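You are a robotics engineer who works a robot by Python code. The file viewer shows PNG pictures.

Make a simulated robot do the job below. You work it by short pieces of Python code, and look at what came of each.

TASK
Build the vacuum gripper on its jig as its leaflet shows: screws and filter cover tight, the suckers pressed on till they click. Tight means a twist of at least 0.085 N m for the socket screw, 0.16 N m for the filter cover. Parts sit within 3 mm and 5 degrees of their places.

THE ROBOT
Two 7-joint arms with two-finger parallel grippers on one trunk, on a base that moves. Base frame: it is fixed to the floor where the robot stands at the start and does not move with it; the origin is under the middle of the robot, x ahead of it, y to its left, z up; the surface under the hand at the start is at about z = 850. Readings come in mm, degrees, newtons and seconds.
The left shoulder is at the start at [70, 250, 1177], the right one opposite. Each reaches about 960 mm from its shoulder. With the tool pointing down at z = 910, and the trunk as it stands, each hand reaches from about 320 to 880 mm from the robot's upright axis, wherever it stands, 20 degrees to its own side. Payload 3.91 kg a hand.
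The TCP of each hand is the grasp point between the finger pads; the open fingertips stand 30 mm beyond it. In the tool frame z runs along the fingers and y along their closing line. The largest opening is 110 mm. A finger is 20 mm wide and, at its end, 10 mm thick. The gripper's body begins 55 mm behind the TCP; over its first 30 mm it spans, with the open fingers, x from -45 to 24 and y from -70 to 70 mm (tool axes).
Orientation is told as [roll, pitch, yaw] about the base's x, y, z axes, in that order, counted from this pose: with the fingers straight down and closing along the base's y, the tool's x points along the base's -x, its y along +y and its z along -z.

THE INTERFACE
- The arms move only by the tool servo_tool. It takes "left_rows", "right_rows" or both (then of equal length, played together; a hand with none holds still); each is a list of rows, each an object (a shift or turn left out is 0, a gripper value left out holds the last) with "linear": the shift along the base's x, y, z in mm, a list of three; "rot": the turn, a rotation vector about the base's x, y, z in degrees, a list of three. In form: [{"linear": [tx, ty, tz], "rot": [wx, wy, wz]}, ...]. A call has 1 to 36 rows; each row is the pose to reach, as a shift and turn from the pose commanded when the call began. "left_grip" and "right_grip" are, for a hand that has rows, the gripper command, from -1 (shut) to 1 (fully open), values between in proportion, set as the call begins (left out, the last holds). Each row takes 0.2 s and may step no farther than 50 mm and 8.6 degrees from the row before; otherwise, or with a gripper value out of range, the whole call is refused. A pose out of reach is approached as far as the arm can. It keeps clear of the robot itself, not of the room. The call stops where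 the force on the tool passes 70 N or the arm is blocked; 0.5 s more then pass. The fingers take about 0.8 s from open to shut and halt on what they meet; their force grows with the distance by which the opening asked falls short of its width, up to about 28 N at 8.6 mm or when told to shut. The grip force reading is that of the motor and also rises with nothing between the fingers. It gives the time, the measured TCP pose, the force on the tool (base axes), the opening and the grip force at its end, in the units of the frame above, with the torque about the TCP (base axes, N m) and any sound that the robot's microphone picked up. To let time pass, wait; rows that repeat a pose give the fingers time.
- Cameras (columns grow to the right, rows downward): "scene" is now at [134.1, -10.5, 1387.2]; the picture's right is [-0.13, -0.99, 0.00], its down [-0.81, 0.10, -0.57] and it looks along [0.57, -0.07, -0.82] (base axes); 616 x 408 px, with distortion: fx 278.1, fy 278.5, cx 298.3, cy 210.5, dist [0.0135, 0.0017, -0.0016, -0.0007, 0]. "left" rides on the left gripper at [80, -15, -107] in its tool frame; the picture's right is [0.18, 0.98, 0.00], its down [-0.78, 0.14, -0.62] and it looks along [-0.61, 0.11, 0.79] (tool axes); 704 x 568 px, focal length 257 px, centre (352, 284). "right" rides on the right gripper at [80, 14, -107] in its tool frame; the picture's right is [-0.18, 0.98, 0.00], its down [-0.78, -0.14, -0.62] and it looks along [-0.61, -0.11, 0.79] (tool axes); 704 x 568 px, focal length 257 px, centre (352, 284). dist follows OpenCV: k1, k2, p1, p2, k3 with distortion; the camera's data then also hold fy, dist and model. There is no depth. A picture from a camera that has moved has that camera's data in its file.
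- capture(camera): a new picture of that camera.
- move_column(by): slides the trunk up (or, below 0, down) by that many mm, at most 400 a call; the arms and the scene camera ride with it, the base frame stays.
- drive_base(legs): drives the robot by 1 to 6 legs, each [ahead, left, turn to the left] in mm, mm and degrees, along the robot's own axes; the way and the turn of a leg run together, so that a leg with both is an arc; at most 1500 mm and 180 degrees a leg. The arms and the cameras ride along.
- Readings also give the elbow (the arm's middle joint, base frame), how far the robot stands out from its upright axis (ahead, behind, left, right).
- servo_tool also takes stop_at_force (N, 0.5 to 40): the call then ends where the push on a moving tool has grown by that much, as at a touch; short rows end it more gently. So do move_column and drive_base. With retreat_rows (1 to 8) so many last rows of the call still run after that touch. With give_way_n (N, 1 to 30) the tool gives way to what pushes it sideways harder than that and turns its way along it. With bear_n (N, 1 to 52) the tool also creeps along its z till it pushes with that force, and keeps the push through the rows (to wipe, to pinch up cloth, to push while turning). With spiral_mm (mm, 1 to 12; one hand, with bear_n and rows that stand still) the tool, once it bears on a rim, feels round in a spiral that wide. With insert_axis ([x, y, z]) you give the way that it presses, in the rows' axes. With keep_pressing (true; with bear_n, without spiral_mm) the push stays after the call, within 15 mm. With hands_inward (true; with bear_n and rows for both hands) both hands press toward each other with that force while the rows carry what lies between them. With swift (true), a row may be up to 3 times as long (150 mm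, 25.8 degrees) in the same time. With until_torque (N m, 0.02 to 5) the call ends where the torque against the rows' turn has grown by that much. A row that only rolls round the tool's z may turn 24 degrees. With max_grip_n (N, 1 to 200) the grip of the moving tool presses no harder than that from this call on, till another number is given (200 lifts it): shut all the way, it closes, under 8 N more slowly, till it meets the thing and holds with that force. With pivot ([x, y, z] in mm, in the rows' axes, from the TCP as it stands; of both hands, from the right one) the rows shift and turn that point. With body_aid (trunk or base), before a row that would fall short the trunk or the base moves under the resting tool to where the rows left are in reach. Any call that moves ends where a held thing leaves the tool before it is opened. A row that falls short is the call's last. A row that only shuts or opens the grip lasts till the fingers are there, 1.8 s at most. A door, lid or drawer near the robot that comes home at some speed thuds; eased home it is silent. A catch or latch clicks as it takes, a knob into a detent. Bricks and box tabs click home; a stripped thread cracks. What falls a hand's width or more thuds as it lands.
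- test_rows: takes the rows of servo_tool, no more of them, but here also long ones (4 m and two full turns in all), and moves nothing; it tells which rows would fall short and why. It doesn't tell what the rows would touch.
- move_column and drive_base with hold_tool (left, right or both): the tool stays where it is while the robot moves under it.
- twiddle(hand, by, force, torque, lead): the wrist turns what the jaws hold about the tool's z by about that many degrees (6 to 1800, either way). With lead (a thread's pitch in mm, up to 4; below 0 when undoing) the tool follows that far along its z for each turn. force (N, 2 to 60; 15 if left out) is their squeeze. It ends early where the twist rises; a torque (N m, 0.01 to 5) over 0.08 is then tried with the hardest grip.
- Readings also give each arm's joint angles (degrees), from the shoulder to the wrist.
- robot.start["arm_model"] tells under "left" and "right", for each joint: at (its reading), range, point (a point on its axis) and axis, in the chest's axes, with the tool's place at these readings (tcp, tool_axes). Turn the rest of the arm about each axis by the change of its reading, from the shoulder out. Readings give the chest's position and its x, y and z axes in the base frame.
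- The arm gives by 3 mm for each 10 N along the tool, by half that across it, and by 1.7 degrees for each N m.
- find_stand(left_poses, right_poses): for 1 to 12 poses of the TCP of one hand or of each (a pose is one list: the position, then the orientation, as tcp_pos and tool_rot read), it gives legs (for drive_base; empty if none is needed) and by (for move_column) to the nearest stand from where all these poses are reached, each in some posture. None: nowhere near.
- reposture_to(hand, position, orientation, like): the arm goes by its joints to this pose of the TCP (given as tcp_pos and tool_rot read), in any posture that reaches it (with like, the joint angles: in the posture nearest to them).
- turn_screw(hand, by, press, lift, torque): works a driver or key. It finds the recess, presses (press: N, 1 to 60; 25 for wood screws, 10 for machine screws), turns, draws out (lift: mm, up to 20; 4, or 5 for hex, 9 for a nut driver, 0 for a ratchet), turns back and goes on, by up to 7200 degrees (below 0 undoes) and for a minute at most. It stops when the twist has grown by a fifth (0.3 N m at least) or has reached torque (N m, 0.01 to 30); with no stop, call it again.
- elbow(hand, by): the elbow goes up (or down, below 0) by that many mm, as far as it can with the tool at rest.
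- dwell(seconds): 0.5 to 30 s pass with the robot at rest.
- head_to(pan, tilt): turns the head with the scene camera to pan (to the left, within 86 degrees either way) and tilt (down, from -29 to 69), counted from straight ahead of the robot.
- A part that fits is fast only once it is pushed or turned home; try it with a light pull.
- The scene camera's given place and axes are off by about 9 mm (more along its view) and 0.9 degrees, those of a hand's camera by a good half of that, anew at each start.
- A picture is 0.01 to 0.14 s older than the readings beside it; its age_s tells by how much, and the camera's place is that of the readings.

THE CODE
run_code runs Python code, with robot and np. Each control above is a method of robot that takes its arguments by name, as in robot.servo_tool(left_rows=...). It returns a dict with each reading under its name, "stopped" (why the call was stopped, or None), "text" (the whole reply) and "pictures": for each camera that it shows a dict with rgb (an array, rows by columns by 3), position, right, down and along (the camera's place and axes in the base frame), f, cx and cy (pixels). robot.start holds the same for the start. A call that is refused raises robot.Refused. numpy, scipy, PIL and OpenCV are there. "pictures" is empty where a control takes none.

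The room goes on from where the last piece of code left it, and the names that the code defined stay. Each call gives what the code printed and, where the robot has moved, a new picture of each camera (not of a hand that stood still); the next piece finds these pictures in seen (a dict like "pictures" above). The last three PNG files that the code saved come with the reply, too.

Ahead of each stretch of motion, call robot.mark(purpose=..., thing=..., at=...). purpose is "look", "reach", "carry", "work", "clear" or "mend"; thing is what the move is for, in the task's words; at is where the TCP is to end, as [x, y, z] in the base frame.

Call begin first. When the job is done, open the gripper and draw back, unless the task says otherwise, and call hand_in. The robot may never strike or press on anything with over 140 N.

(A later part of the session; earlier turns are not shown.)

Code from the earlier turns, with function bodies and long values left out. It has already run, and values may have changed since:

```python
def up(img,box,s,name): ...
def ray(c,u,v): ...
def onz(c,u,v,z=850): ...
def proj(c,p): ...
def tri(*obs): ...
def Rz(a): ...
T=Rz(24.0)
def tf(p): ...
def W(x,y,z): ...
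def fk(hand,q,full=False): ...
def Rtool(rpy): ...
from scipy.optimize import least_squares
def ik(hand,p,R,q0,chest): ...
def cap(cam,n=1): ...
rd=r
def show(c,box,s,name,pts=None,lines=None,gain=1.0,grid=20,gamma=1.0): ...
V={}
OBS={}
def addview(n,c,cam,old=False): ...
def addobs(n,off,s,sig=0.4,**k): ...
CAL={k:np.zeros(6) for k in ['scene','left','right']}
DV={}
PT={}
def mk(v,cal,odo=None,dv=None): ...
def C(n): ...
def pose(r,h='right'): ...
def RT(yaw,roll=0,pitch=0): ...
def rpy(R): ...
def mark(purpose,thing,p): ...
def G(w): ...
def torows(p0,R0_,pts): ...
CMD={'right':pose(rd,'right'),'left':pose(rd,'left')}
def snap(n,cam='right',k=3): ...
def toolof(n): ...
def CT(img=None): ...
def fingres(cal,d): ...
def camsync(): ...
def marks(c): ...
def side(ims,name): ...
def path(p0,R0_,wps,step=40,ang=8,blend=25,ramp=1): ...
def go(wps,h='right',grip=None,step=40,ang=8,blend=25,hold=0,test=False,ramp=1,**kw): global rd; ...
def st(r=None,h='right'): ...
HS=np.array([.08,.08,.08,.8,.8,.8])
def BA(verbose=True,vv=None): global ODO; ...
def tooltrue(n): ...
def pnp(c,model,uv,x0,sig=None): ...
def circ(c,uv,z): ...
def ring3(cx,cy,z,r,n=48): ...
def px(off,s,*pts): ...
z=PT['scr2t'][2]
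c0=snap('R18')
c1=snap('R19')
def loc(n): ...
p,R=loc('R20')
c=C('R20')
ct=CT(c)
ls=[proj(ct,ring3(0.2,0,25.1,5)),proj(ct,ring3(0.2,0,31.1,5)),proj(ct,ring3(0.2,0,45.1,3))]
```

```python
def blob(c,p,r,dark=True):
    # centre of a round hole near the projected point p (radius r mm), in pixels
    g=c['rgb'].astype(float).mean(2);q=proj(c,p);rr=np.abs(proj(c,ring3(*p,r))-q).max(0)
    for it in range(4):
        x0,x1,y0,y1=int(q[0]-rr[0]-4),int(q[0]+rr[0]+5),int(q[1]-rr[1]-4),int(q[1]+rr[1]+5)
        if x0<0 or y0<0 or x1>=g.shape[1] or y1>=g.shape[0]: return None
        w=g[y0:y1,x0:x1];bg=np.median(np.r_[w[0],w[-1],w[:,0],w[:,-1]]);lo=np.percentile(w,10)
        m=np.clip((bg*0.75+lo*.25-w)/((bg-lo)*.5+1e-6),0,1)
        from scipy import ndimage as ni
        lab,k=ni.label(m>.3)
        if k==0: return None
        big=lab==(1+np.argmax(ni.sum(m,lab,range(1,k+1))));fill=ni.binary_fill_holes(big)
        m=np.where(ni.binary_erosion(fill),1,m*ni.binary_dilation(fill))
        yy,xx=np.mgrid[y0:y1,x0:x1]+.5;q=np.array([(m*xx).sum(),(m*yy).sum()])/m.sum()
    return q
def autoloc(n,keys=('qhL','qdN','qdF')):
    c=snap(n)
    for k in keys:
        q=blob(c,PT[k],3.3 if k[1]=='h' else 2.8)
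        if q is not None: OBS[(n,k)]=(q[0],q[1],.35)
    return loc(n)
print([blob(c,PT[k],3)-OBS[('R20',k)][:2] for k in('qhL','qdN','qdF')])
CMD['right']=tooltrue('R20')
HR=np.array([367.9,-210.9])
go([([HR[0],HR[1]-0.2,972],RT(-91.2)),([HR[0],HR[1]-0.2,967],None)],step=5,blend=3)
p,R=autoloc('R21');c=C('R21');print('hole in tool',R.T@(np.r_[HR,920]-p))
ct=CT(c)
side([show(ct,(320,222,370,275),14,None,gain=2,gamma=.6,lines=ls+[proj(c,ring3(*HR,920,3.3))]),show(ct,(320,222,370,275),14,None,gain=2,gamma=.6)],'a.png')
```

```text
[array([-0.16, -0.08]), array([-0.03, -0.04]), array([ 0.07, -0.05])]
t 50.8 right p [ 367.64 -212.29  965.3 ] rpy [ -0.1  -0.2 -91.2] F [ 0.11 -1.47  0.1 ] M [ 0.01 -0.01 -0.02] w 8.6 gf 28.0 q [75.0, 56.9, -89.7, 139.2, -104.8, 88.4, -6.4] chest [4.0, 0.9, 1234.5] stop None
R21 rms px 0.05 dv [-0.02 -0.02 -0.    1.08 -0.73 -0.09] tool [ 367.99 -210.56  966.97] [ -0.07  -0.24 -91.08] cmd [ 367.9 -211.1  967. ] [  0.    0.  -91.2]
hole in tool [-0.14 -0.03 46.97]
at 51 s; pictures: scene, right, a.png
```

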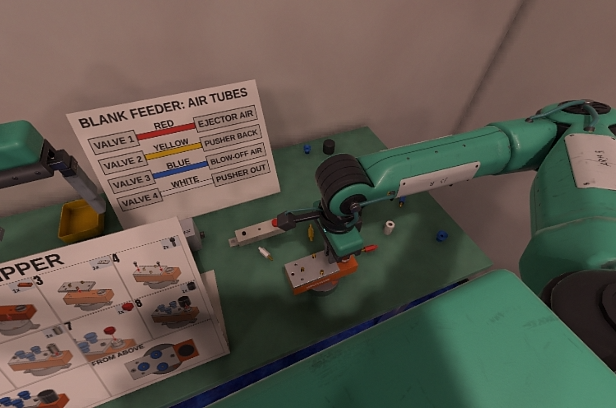

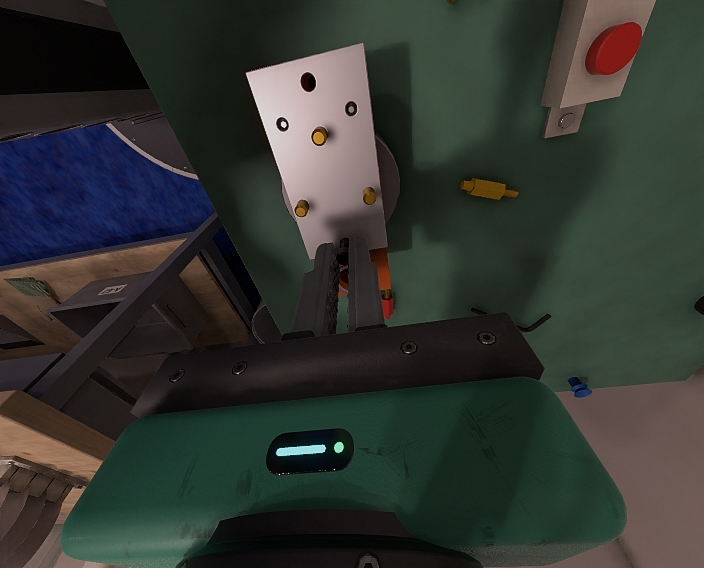

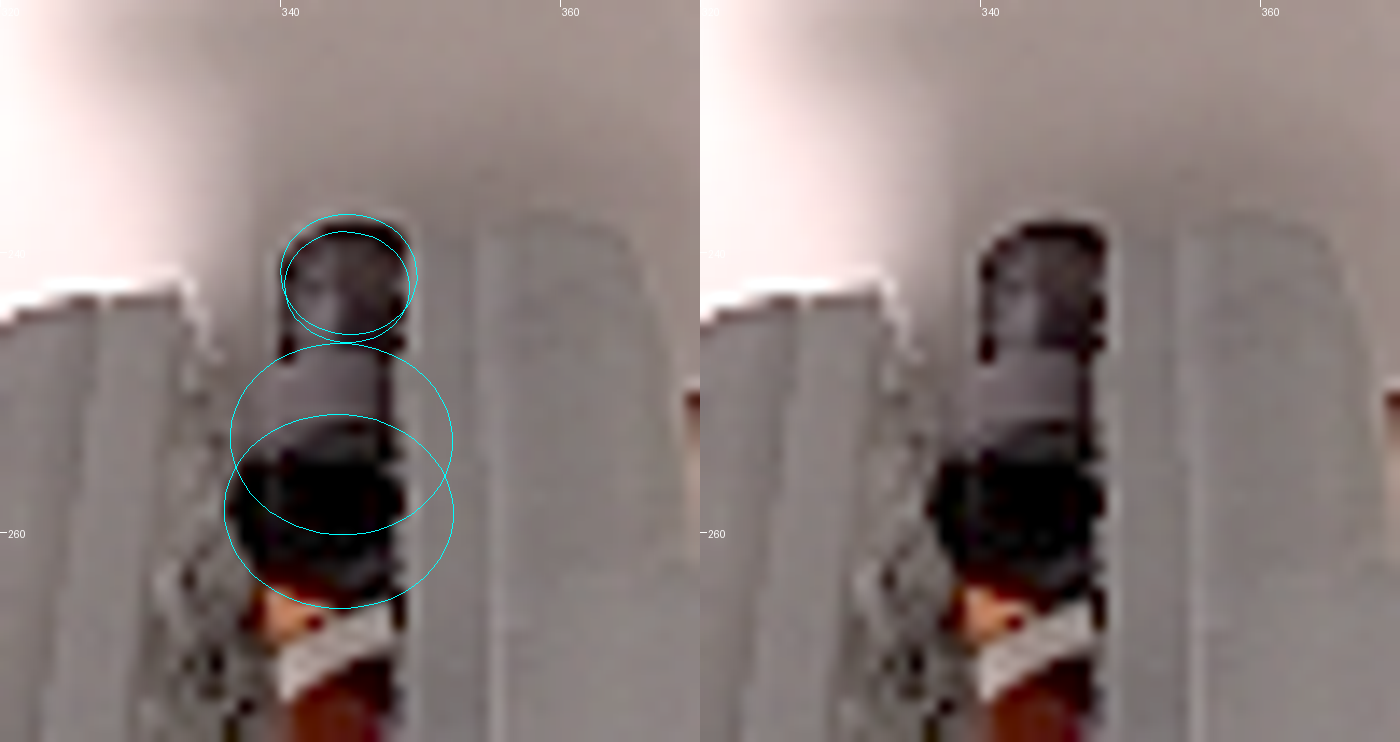

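```python
go([([HR[0],HR[1]-0.4,952],None)],step=2.5,blend=0,stop_at_force=4)
p,R=autoloc('R22');c=C('R22');print('hole in tool',R.T@(np.r_[HR,920]-p))
ct=CT(c)
side([show(ct,(320,222,370,275),14,None,gain=2,gamma=.6,lines=ls+[proj(c,ring3(*HR,920,3.3))]),show(ct,(320,222,370,275),14,None,gain=2,gamma=.6)],'a.png')
```

```text
t 52.8 right p [ 367.21 -212.75  954.9 ] rpy [ -0.1  -0.2 -91.2] F [-0.01 -0.76 -0.4 ] M [-0.04 -0.    0.  ] w 8.6 gf 28.6 q [73.8, 56.9, -90.4, 138.9, -106.5, 87.7, -6.6] chest [4.0, 0.8, 1234.4] stop stopped in row 8 (right hand): the force on the tool changed by as much as was asked; the commanded pose now lies on the row's line, as far along as the tool got
R22 rms px 0.14 dv [ 0.01  0.02  0.02 -0.53  0.28  0.27] tool [ 367.73 -211.2   956.18] [ -0.06  -0.21 -91.08] cmd [ 368.26 -211.48  955.92] [ -0.05  -0.22 -91.1 ]
hole in tool [ 0.44  0.2  36.18]
at 53 s; pictures: scene, right, a.png
```

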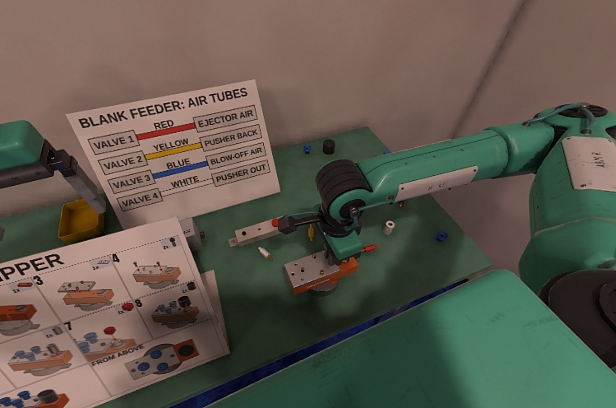

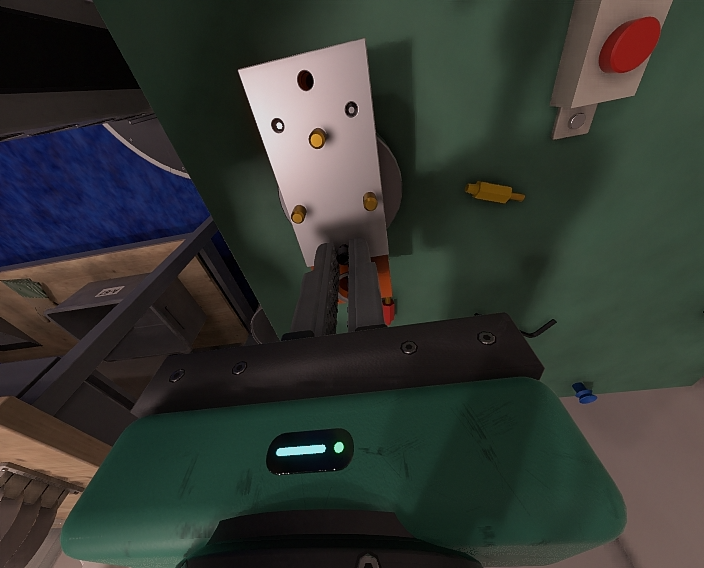

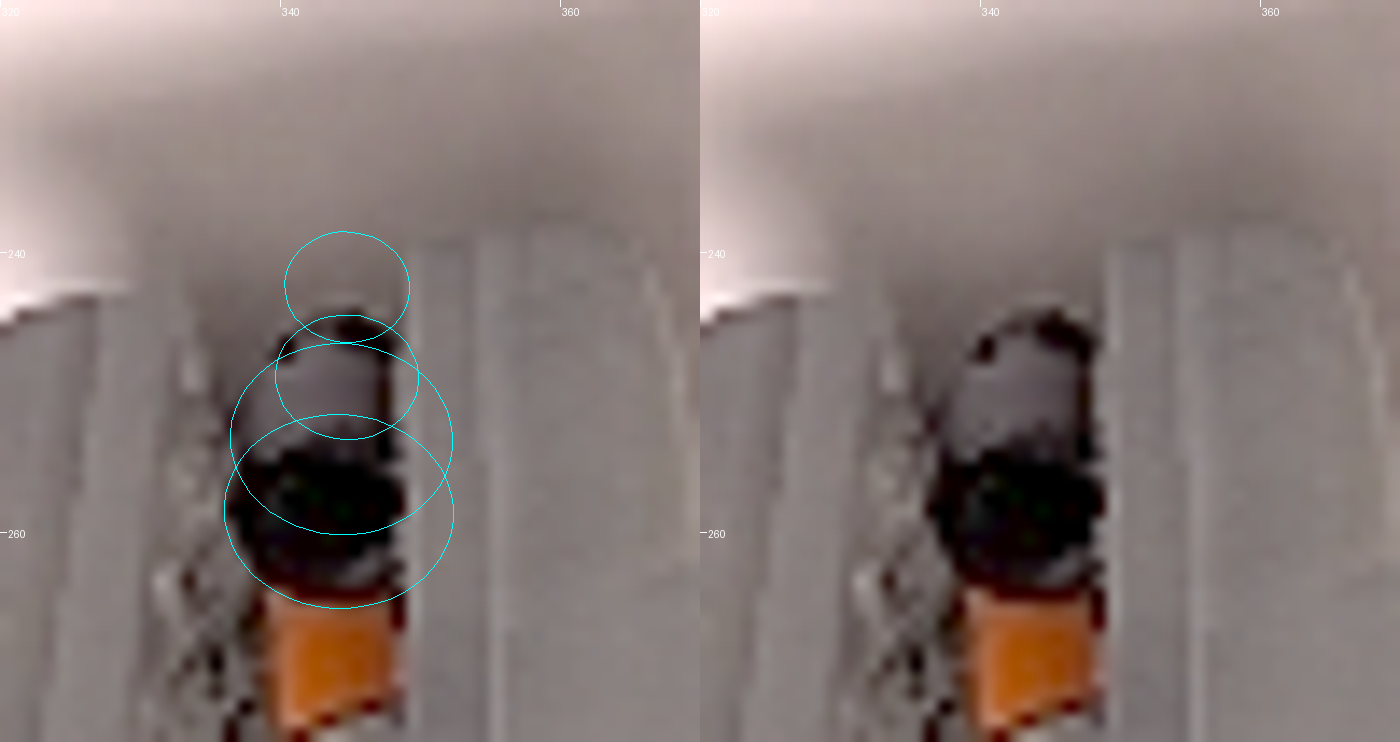

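```python
mark('work','socket screw turned in',[HR[0],HR[1],951])
rd=robot.twiddle(hand='right',by=720,force=15,torque=0.12,lead=1.0);st()
p,R=autoloc('R23');c=C('R23');print('hole in tool',R.T@(np.r_[HR,920]-p))
ct=CT(c)
side([show(ct,(320,222,370,275),14,None,gain=2,gamma=.6,lines=ls[:2]+[proj(c,ring3(*HR,920,3.3))]),show(ct,(320,222,370,275),14,None,gain=2,gamma=.6)],'a.png')
```

```text
t 80.7 right p [ 368.19 -212.53  954.9 ] rpy [ -0.9  -0.5 -91.8] F [ 0.17 -0.84 -0.7 ] M [ 0.01 -0.01 -0.01] w 15.6 gf 0.0 q [54.1, 54.7, -68.7, 138.2, -109.4, 99.3, -10.1] chest [3.9, 1.0, 1234.5] stop None
   >> fingers rolled: 720.0
   >> strokes: 6
R23 rms px 0.28 dv [-0.   -0.01  0.04  0.7  -0.04 -0.01] tool [ 367.91 -211.1   954.57] [ -0.93  -0.52 -91.76] cmd [ 368.26 -211.48  955.92] [ -0.05  -0.22 -91.1 ]
hole in tool [ 0.52  0.55 34.56]
at 81 s; pictures: scene, right, a.png
```

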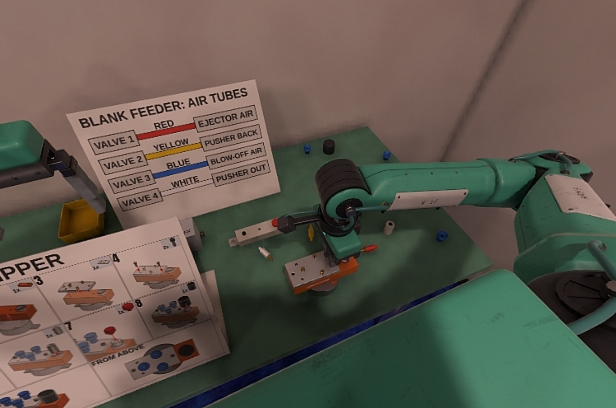

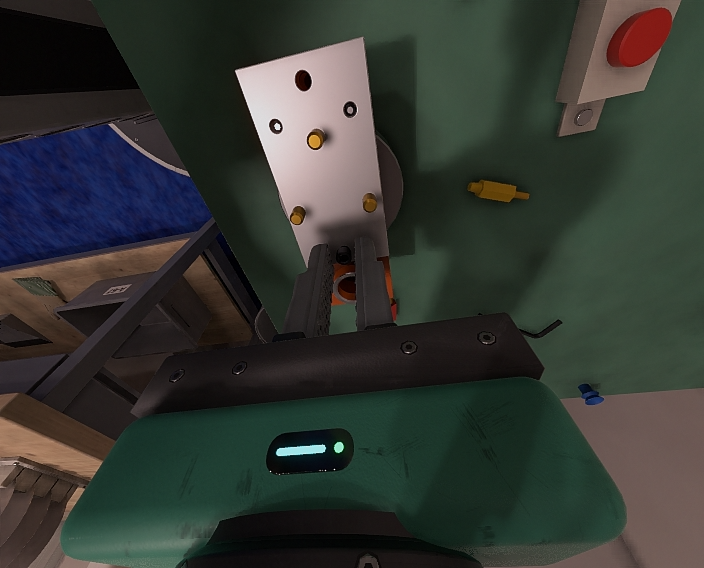

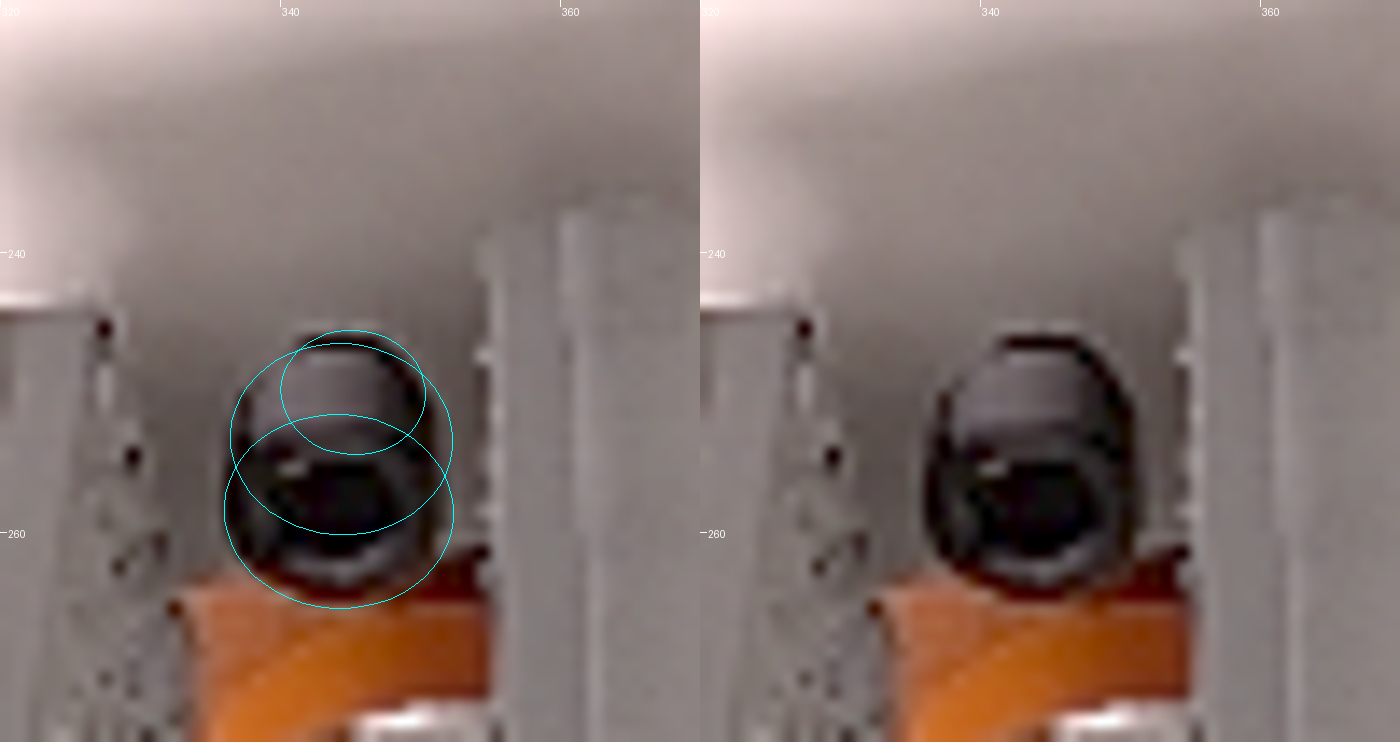

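```python
print('elbow',T.T@np.array(rd['right_elbow']))
rd=robot.twiddle(hand='right',by=1320,force=15,torque=0.12,lead=1.0);st()
print('elbow',T.T@np.array(rd['right_elbow']))
p,R=autoloc('R24');c=C('R24');print('hole in tool',R.T@(np.r_[HR,920]-p))
ct=CT(c)
side([show(ct,(320,222,370,275),14,None,gain=2,gamma=.6,lines=[proj(c,ring3(*HR,920,5)),proj(c,ring3(*HR,926,5))]),show(ct,(320,222,370,275),14,None,gain=2,gamma=.6)],'a.png')
```

```text
elbow [ 273.33 -567.21 1097.1 ]
t 129.3 right p [ 367.86 -212.28  951.9 ] rpy [  -1.1   -1.4 -108.1] F [ 0.05 -0.13  0.  ] M [-0.03  0.03  0.02] w 16.4 gf 0.0 q [48.0, 52.4, -62.1, 137.7, -110.8, 104.2, 4.9] chest [3.9, 1.0, 1234.5] stop it turns too hard, or the strokes slip, at about 0.11 N m
   >> fingers rolled: 1085.0
   >> strokes: 10
   >> stopped: it turns too hard, or the strokes slip, at about 0.11 N m
elbow [ 269.06 -559.84 1069.8 ]
R24 rms px 0.54 dv [ 0.02 -0.    0.04 -0.01  0.69 -0.3 ] tool [ 367.95 -210.62  952.78] [  -1.2    -1.52 -108.14] cmd [ 368.26 -211.48  955.92] [ -0.05  -0.22 -91.1 ]
hole in tool [ 0.59  0.73 32.77]
at 129 s; pictures: scene, right, a.png
```

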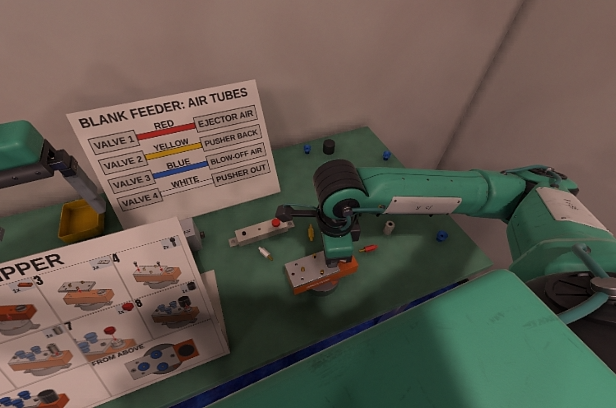

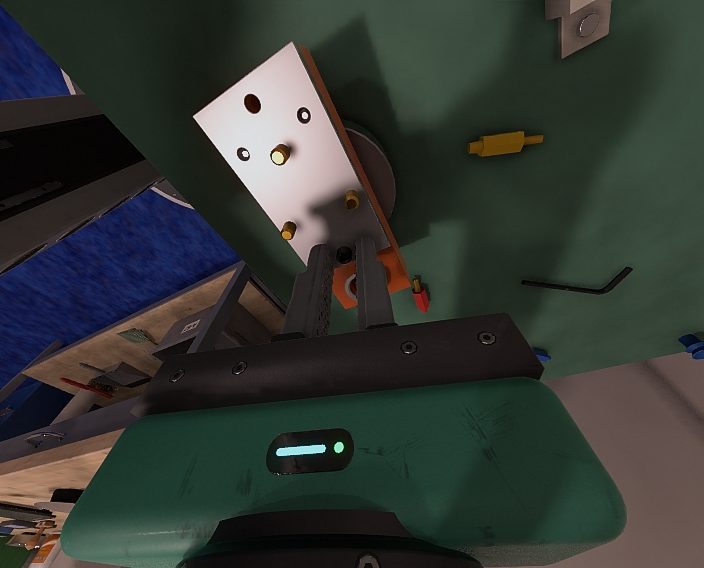

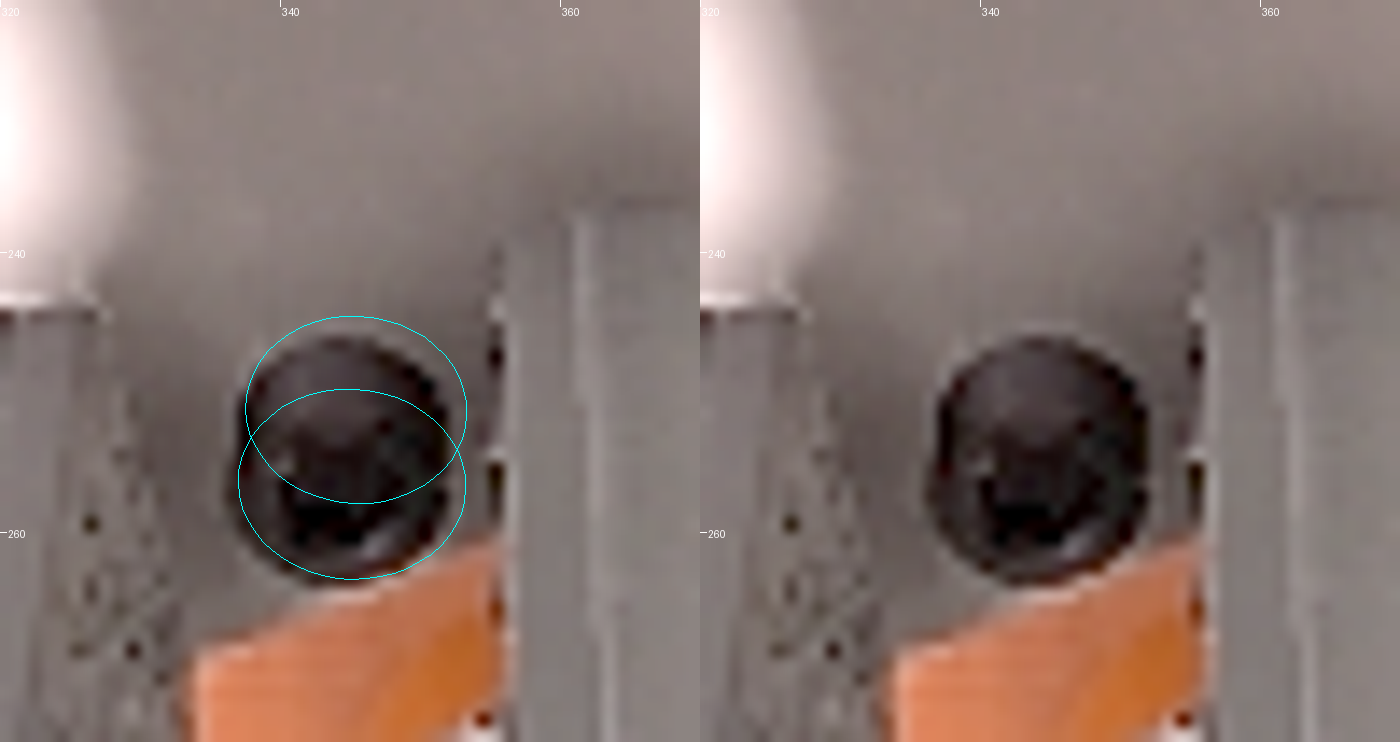

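```python
hd=onz(c,320+338/14,222+492/14,926);print('head',hd)
CMD['right']=tooltrue('R24')
mark('work','socket screw tightened',[HR[0],HR[1],951.3])
q0=[hd[0],hd[1],951.4]
go([(q0,RT(-108))],step=5,ang=2)
go([CMD['right']],grip=0,max_grip_n=200,hold=3)
go([(q0,RT(-138))],ang=5,hold=5)
```

```text
head [ 367.2  -210.88  926.  ]
t 129.9 right p [ 366.95 -211.87  951.2 ] rpy [   0.2    0.  -108. ] F [-0.58 -0.07  0.4 ] M [-0.02  0.01  0.01] w 16.4 gf 0.0 q [47.2, 53.4, -61.9, 138.7, -112.5, 102.4, 4.6] chest [3.7, 0.6, 1234.5] stop None
t 131.1 right p [ 366.96 -212.09  950.9 ] rpy [   0.1    0.  -108. ] F [0.54 0.96 1.8 ] M [0.04 0.01 0.07] w 8.4 gf 27.8 q [47.1, 53.5, -61.9, 138.7, -112.5, 102.3, 4.5] chest [3.7, 1.2, 1234.5] stop None
t 133.6 right p [ 366.73 -211.88  950.8 ] rpy [   0.3    0.  -138.1] F [-1.01 -0.54  2.2 ] M [-0.01  0.01  0.03] w 8.8 gf 28.2 q [47.4, 53.4, -62.0, 138.8, -112.4, 102.5, 34.7] chest [3.7, 1.4, 1235.1] stop None
at 134 s; pictures: scene, right
```

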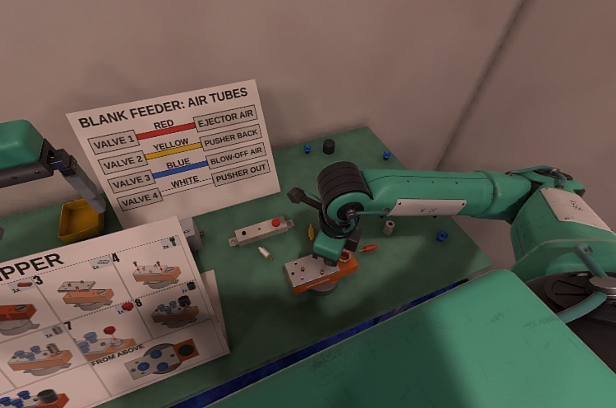

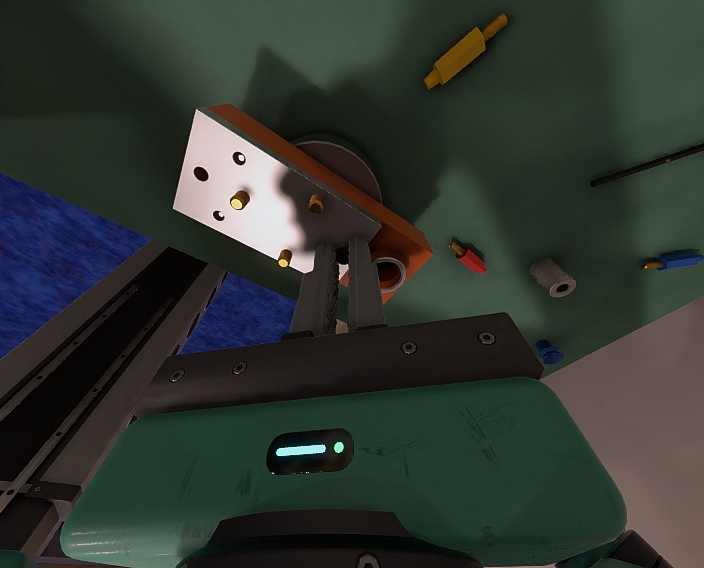

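```python
ca=snap('R25')
go([(q0,RT(-170))],ang=6,until_torque=0.11)
print(rd['text'])
cb=snap('R26')
side([show(ca,(320,222,370,275),14,None,gain=2.5,gamma=.6),show(cb,(320,222,370,275),14,None,gain=2.5,gamma=.6)],'a.png')
```

```text
t 135.7 right p [ 366.59 -211.93  950.8 ] rpy [   0.1    0.1 -170.1] F [0.66 0.25 2.6 ] M [-0.02  0.04  0.09] w 8.2 gf 27.9 q [47.4, 53.5, -62.2, 138.7, -112.5, 102.2, 66.6] chest [3.7, 1.9, 1234.6] stop None
clock: 135.7
left_tcp_pos: [352.2, 355.0, 1181.1]
left_tool_rot: [0.0, 0.2, 24.0]
left_ft_force: [1.1, 0.0, 0.2]
left_ft_torque: [0.03, 0.01, -0.01]
left_grip_width: 110.0
left_grasp_force: 0.1
left_joint angles: [91.8, 45.1, -69.2, 119.9, -77.5, 108.3, -102.8]
left_elbow: [125.1, 623.2, 1251.8]
right_tcp_pos: [421.1, -44.5, 950.8]
right_tool_rot: [0.1, 0.1, -146.1]
right_ft_force: [0.5, 0.5, 2.6]
right_ft_torque: [-0.03, 0.03, 0.09]
right_grip_width: 8.2
right_grasp_force: 27.9
right_joint angles: [47.4, 53.5, -62.2, 138.7, -112.5, 102.2, 66.6]
right_elbow: [465.9, -405.0, 1073.6]
right joints allow a turn about the tool's z of: [110.0, -240.0]
trunk travel left (down, up): [-670.0, 270.0]
robot x, y, heading: [-0.9, -0.7, 23.8]
stands out: [513.0, 290.0, 598.0, 640.0]
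chest position: [3.7, 1.9, 1234.6]
chest axes: [[0.9143, 0.4051, -0.0032], [-0.4051, 0.9143, 0.0002], [0.003, 0.0011, 1.0]]
head pan, tilt: [-21.9, 52.1]
at 136 s; pictures: scene, right, a.png
```

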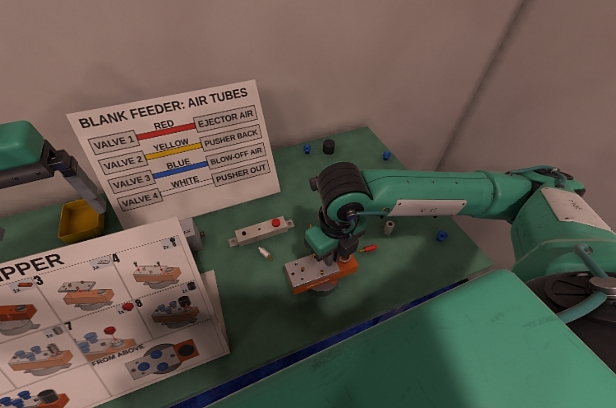

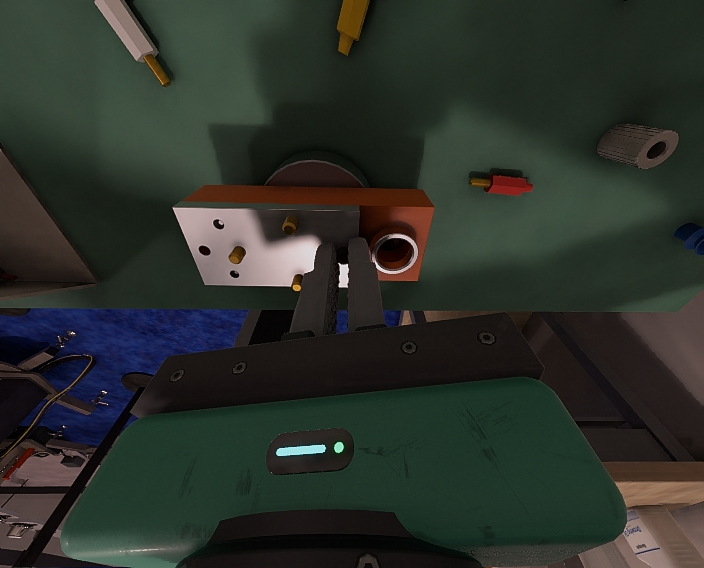

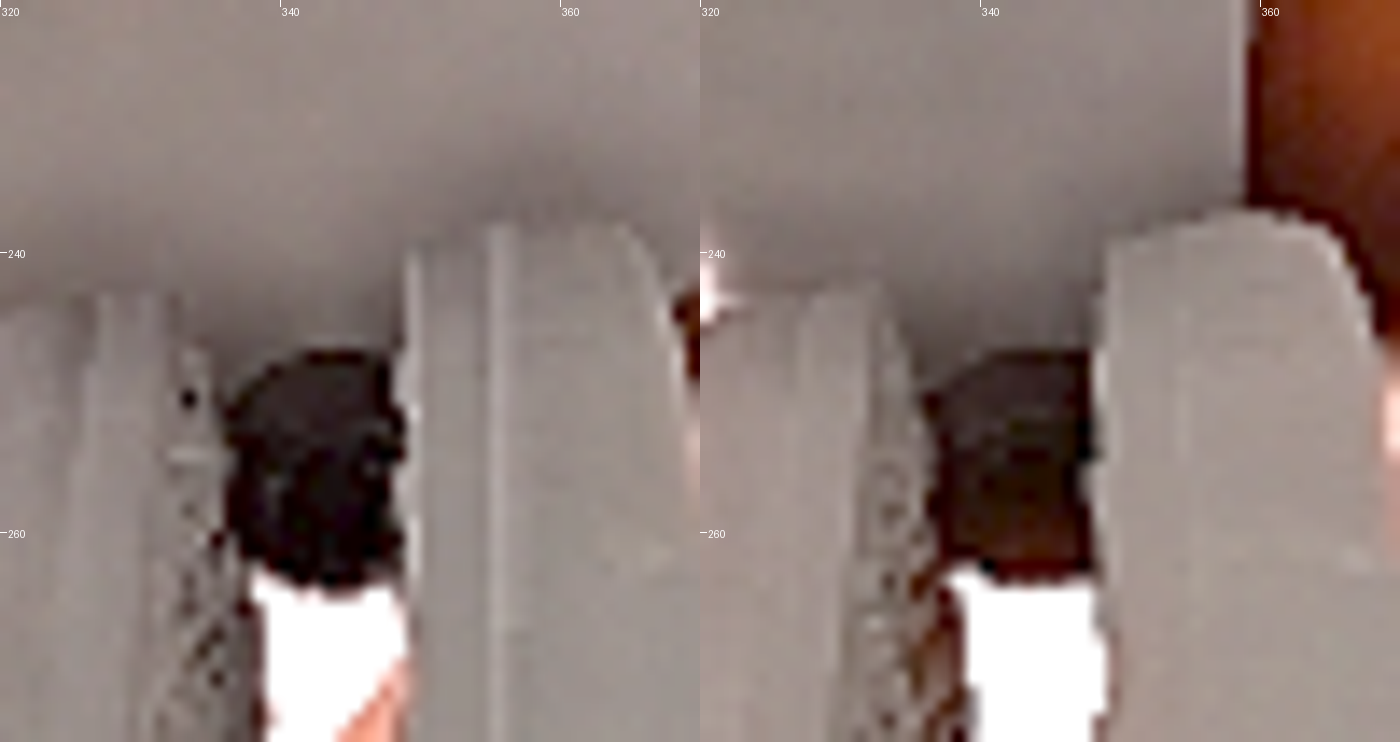

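```python
for i in range(2):
    rd=robot.dwell(seconds=1.0);print(rd['right_ft_torque'],rd['right_ft_force'],rd['left_ft_torque'],rd['left_ft_force'],rd['right_grip_width'])
```

```text
[-0.09, -0.04, 0.02] [0.5, -0.8, 2.2] [0.02, -0.03, 0.03] [-0.4, 0.0, 0.4] 8.2
[-0.03, 0.04, -0.01] [0.9, -0.3, 2.5] [0.01, -0.01, -0.03] [-0.1, 0.1, 0.7] 8.2
at 138 s; pictures: scene
```

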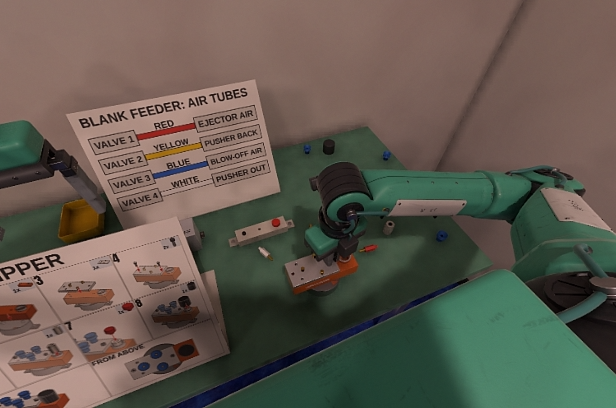

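```python
go([(q0,RT(-210))],ang=8,until_torque=0.095)
```

```text
t 138.5 right p [ 366.86 -211.83  950.8 ] rpy [   0.2   -0.1 -171.8] F [ 0.06 -0.36 -0.8 ] M [-0.02  0.01 -0.05] w 8.2 gf 28.1 q [47.2, 53.4, -61.9, 138.7, -112.4, 102.5, 68.4] chest [3.9, 1.9, 1234.6] stop stopped in row 2 (right hand): the torque grew by the amount asked; the commanded pose is now the measured one
at 138 s; pictures: scene
```

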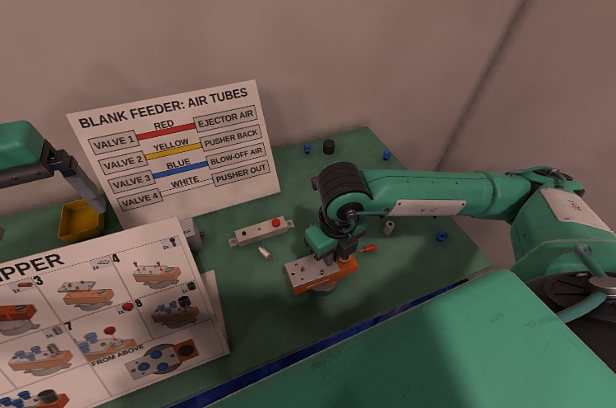

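```python
CMD['right']=(np.array(q0),RT(-171.8))
go([(q0,RT(-204))],ang=8,ramp=1)
mark('clear','socket screw',[q0[0],q0[1],975])
go([CMD['right']],grip=20)
ca=snap('R27')
mark('reach','second socket screw',[540.65,-61.0,902.3])
go([([q0[0],q0[1],974],RT(-200)),([470,-130,960],RT(-130)),([540.65,-61.0,917],RT(-91.2))],step=36,blend=10,ang=8.3)
c=snap('R28');p,R=toolof('R28');print(p,rpy(R))
show(c,(270,120,430,330),6,'a.png',gain=1.5,gamma=.8,pts=[proj(c,PT[k]) for k in('htL','hNL','hFL','redt')])
show(ca,(240,130,460,350),5,'b.png',gain=1.5,gamma=.8,pts=[proj(ca,PT[k]) for k in PT if k[0]=='q'])
```

```text
t 140.0 right p [ 366.62 -211.61  950.9 ] rpy [  0.    0.  155.8] F [-0.28 -0.64  0.8 ] M [-0.01  0.    0.07] w 9.0 gf 28.0 q [47.2, 53.3, -61.7, 138.8, -112.3, 102.5, 100.9] chest [4.5, 0.8, 1234.3] stop None
t 140.6 right p [ 366.81 -213.67  951.2 ] rpy [ -0.1  -0.1 155.7] F [-0.12  1.7   2.7 ] M [0.01 0.03 0.  ] w 19.8 gf 0.1 q [47.2, 53.6, -61.6, 138.9, -112.1, 102.4, 100.8] chest [4.2, 0.5, 1234.4] stop None
t 144.1 right p [540.08 -62.47 917.8 ] rpy [  0.    0.  -91.4] F [ 0.66 -0.73 -0.1 ] M [-0.02 -0.02  0.  ] w 19.8 gf 0.2 q [66.7, 26.4, -79.9, 101.6, -110.6, 93.2, -15.9] chest [3.7, 3.9, 1235.8] stop None
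[539.85 -61.54 917.6 ] [  0.     0.14 -91.43]
at 144 s; pictures: scene, right, a.png, b.png
```

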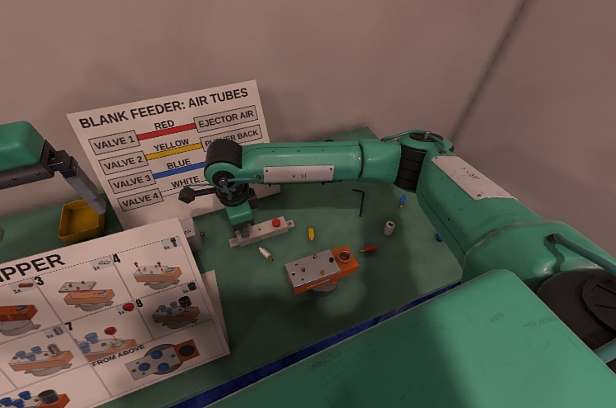

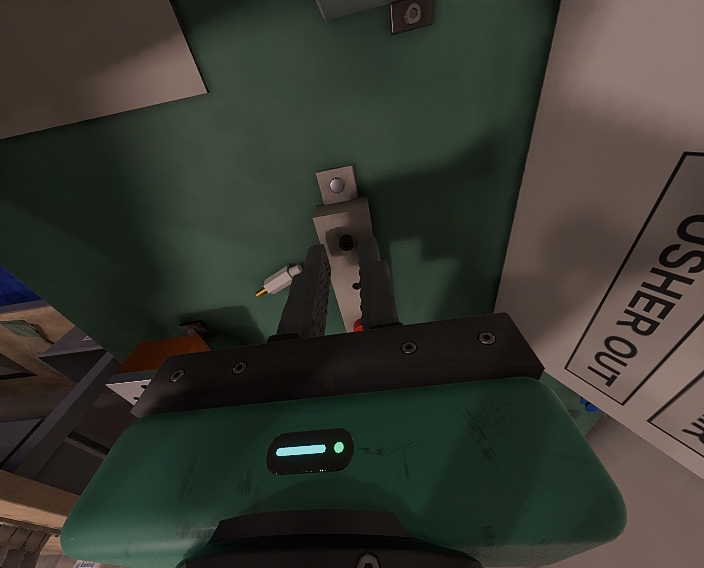

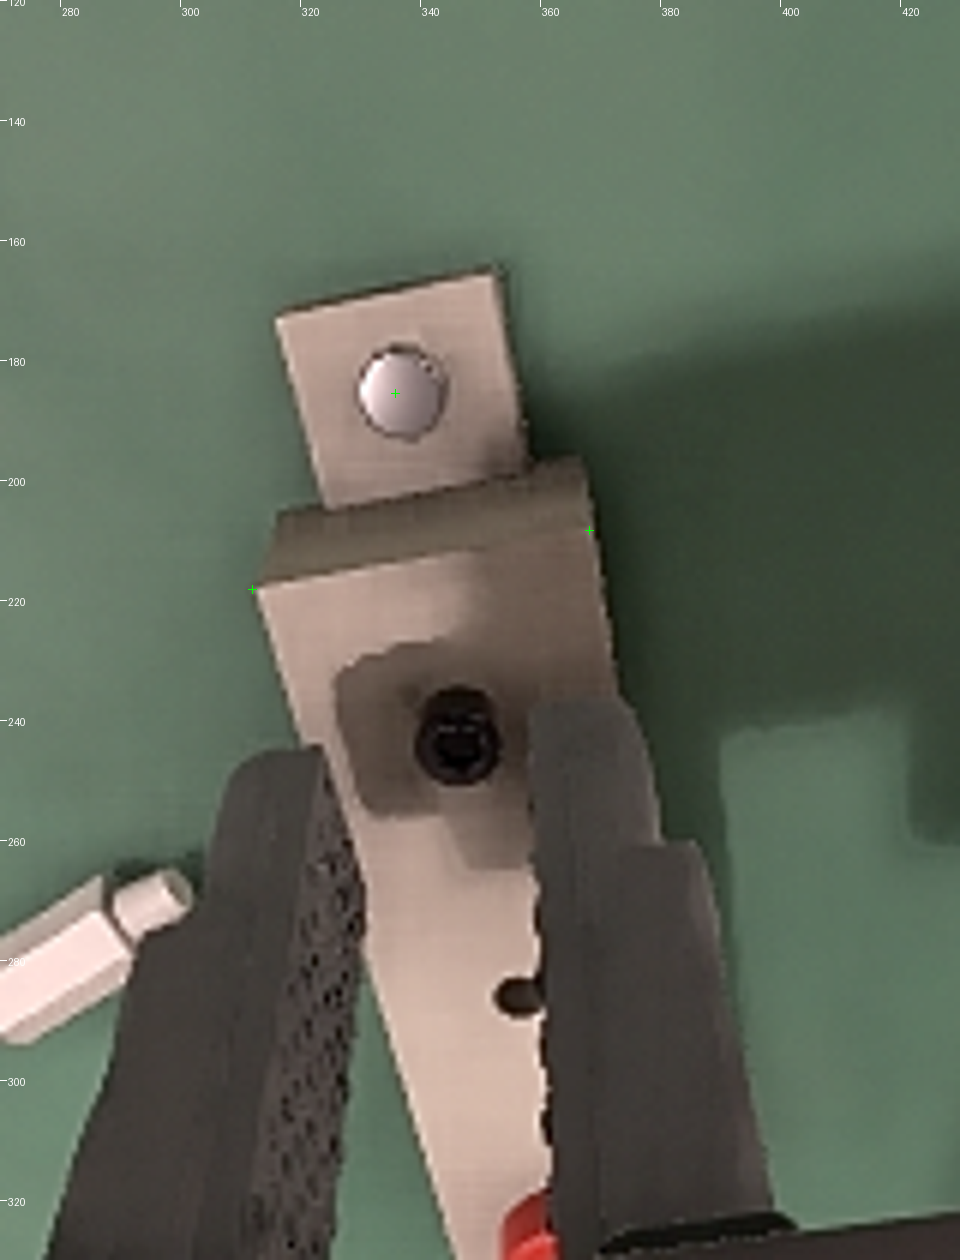

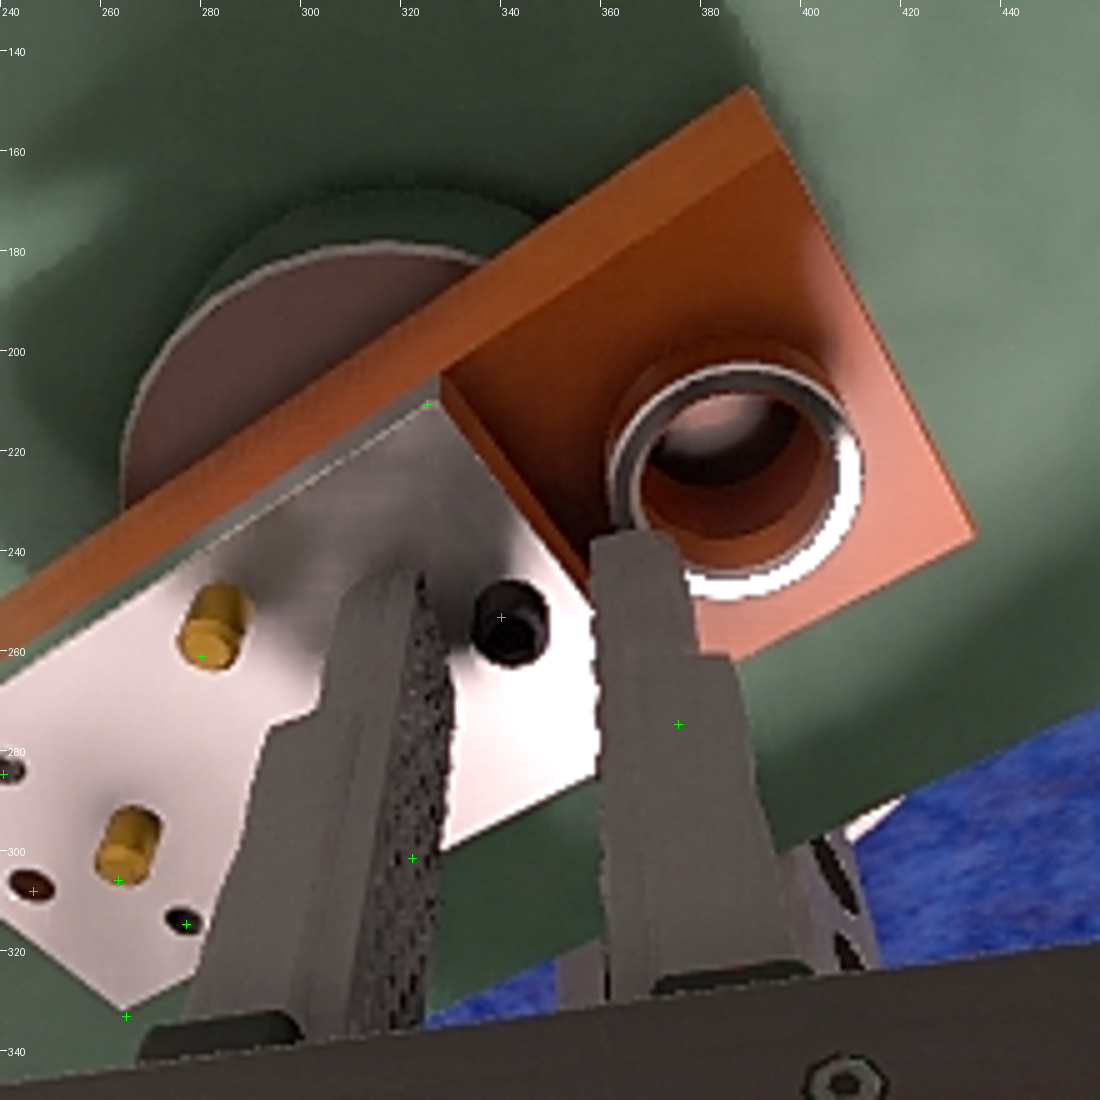

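```python
addobs('R28',(270,120),6,htL=(402,395),hNL=(255,587),hFL=(595,527))
addobs('R27',(240,130),5,qFR=(440,397),qF=(207,650),q1=(120,869),qhL=(32,885),qNL=(124,1012))
p,R=loc('R28');c=C('R28')
sc=onz(c,*px((270,120),6,(458,749))[0],877.15);print(sc)
CMD['right']=(p,R)
go([([sc[0],sc[1],909],RT(-91.2)),([sc[0],sc[1],902.3],None)],step=8)
go([CMD['right']],grip=0)
c1=snap('R29')
HL=np.array([369.8,-124.4])
if 7<rd['right_grip_width']<11:
    mark('carry','second socket screw into the plate hole at the dowel end',[HL[0],HL[1],956])
    go([([sc[0],sc[1],930],None),([430,-102,978],RT(-58)),([HL[0],HL[1],974],RT(-43.5))],step=30,ramp=3,blend=12)
    c=snap('R30');p,R=toolof('R30');print(p,rpy(R))
    show(c,(260,170,440,340),7,'b.png',gain=1.3,gamma=.8,pts=[proj(c,PT[k]) for k in PT if k[0]=='q'])
    ct=CT(c)
    side([show(ct,(320,222,370,275),14,None,gain=2,gamma=.6,lines=ls),show(ct,(320,222,370,275),14,None,gain=2,gamma=.6)],'a.png')
```

```text
R28 rms px 0.28 dv [ 0.    0.01 -0.   -0.46 -0.06  0.09] tool [539.37 -61.6  917.68] [ -0.01   0.15 -91.43] cmd [540.65 -61.   917.  ] [  0.    0.  -91.2]
[540.62 -60.69 877.15]
t 144.8 right p [540.55 -60.93 902.7 ] rpy [  0.1  -0.1 -91.5] F [-0.7  -1.33  3.7 ] M [-0.02  0.01  0.02] w 19.7 gf 0.0 q [65.8, 26.0, -80.8, 100.7, -112.0, 92.1, -16.3] chest [3.6, 3.9, 1235.8] stop None
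t 145.4 right p [540.69 -61.1  902.7 ] rpy [  0.2  -0.1 -91.2] F [-0.66 -0.25  3.8 ] M [-0.02  0.06  0.01] w 8.4 gf 28.3 q [65.8, 26.0, -80.8, 100.6, -111.9, 92.1, -16.4] chest [3.4, 3.8, 1235.8] stop None
t 148.0 right p [ 370.71 -125.97  973.4 ] rpy [  0.2  -0.1 -43.5] F [-1.53  0.24  0.7 ] M [-0.02  0.02  0.  ] w 8.4 gf 27.8 q [69.2, 40.3, -82.4, 135.6, -105.8, 96.9, -43.3] chest [3.4, 3.4, 1235.8] stop None
[ 370.87 -123.92  973.08] [  0.21  -0.09 -43.49]
at 148 s; pictures: scene, right, b.png, a.png
```

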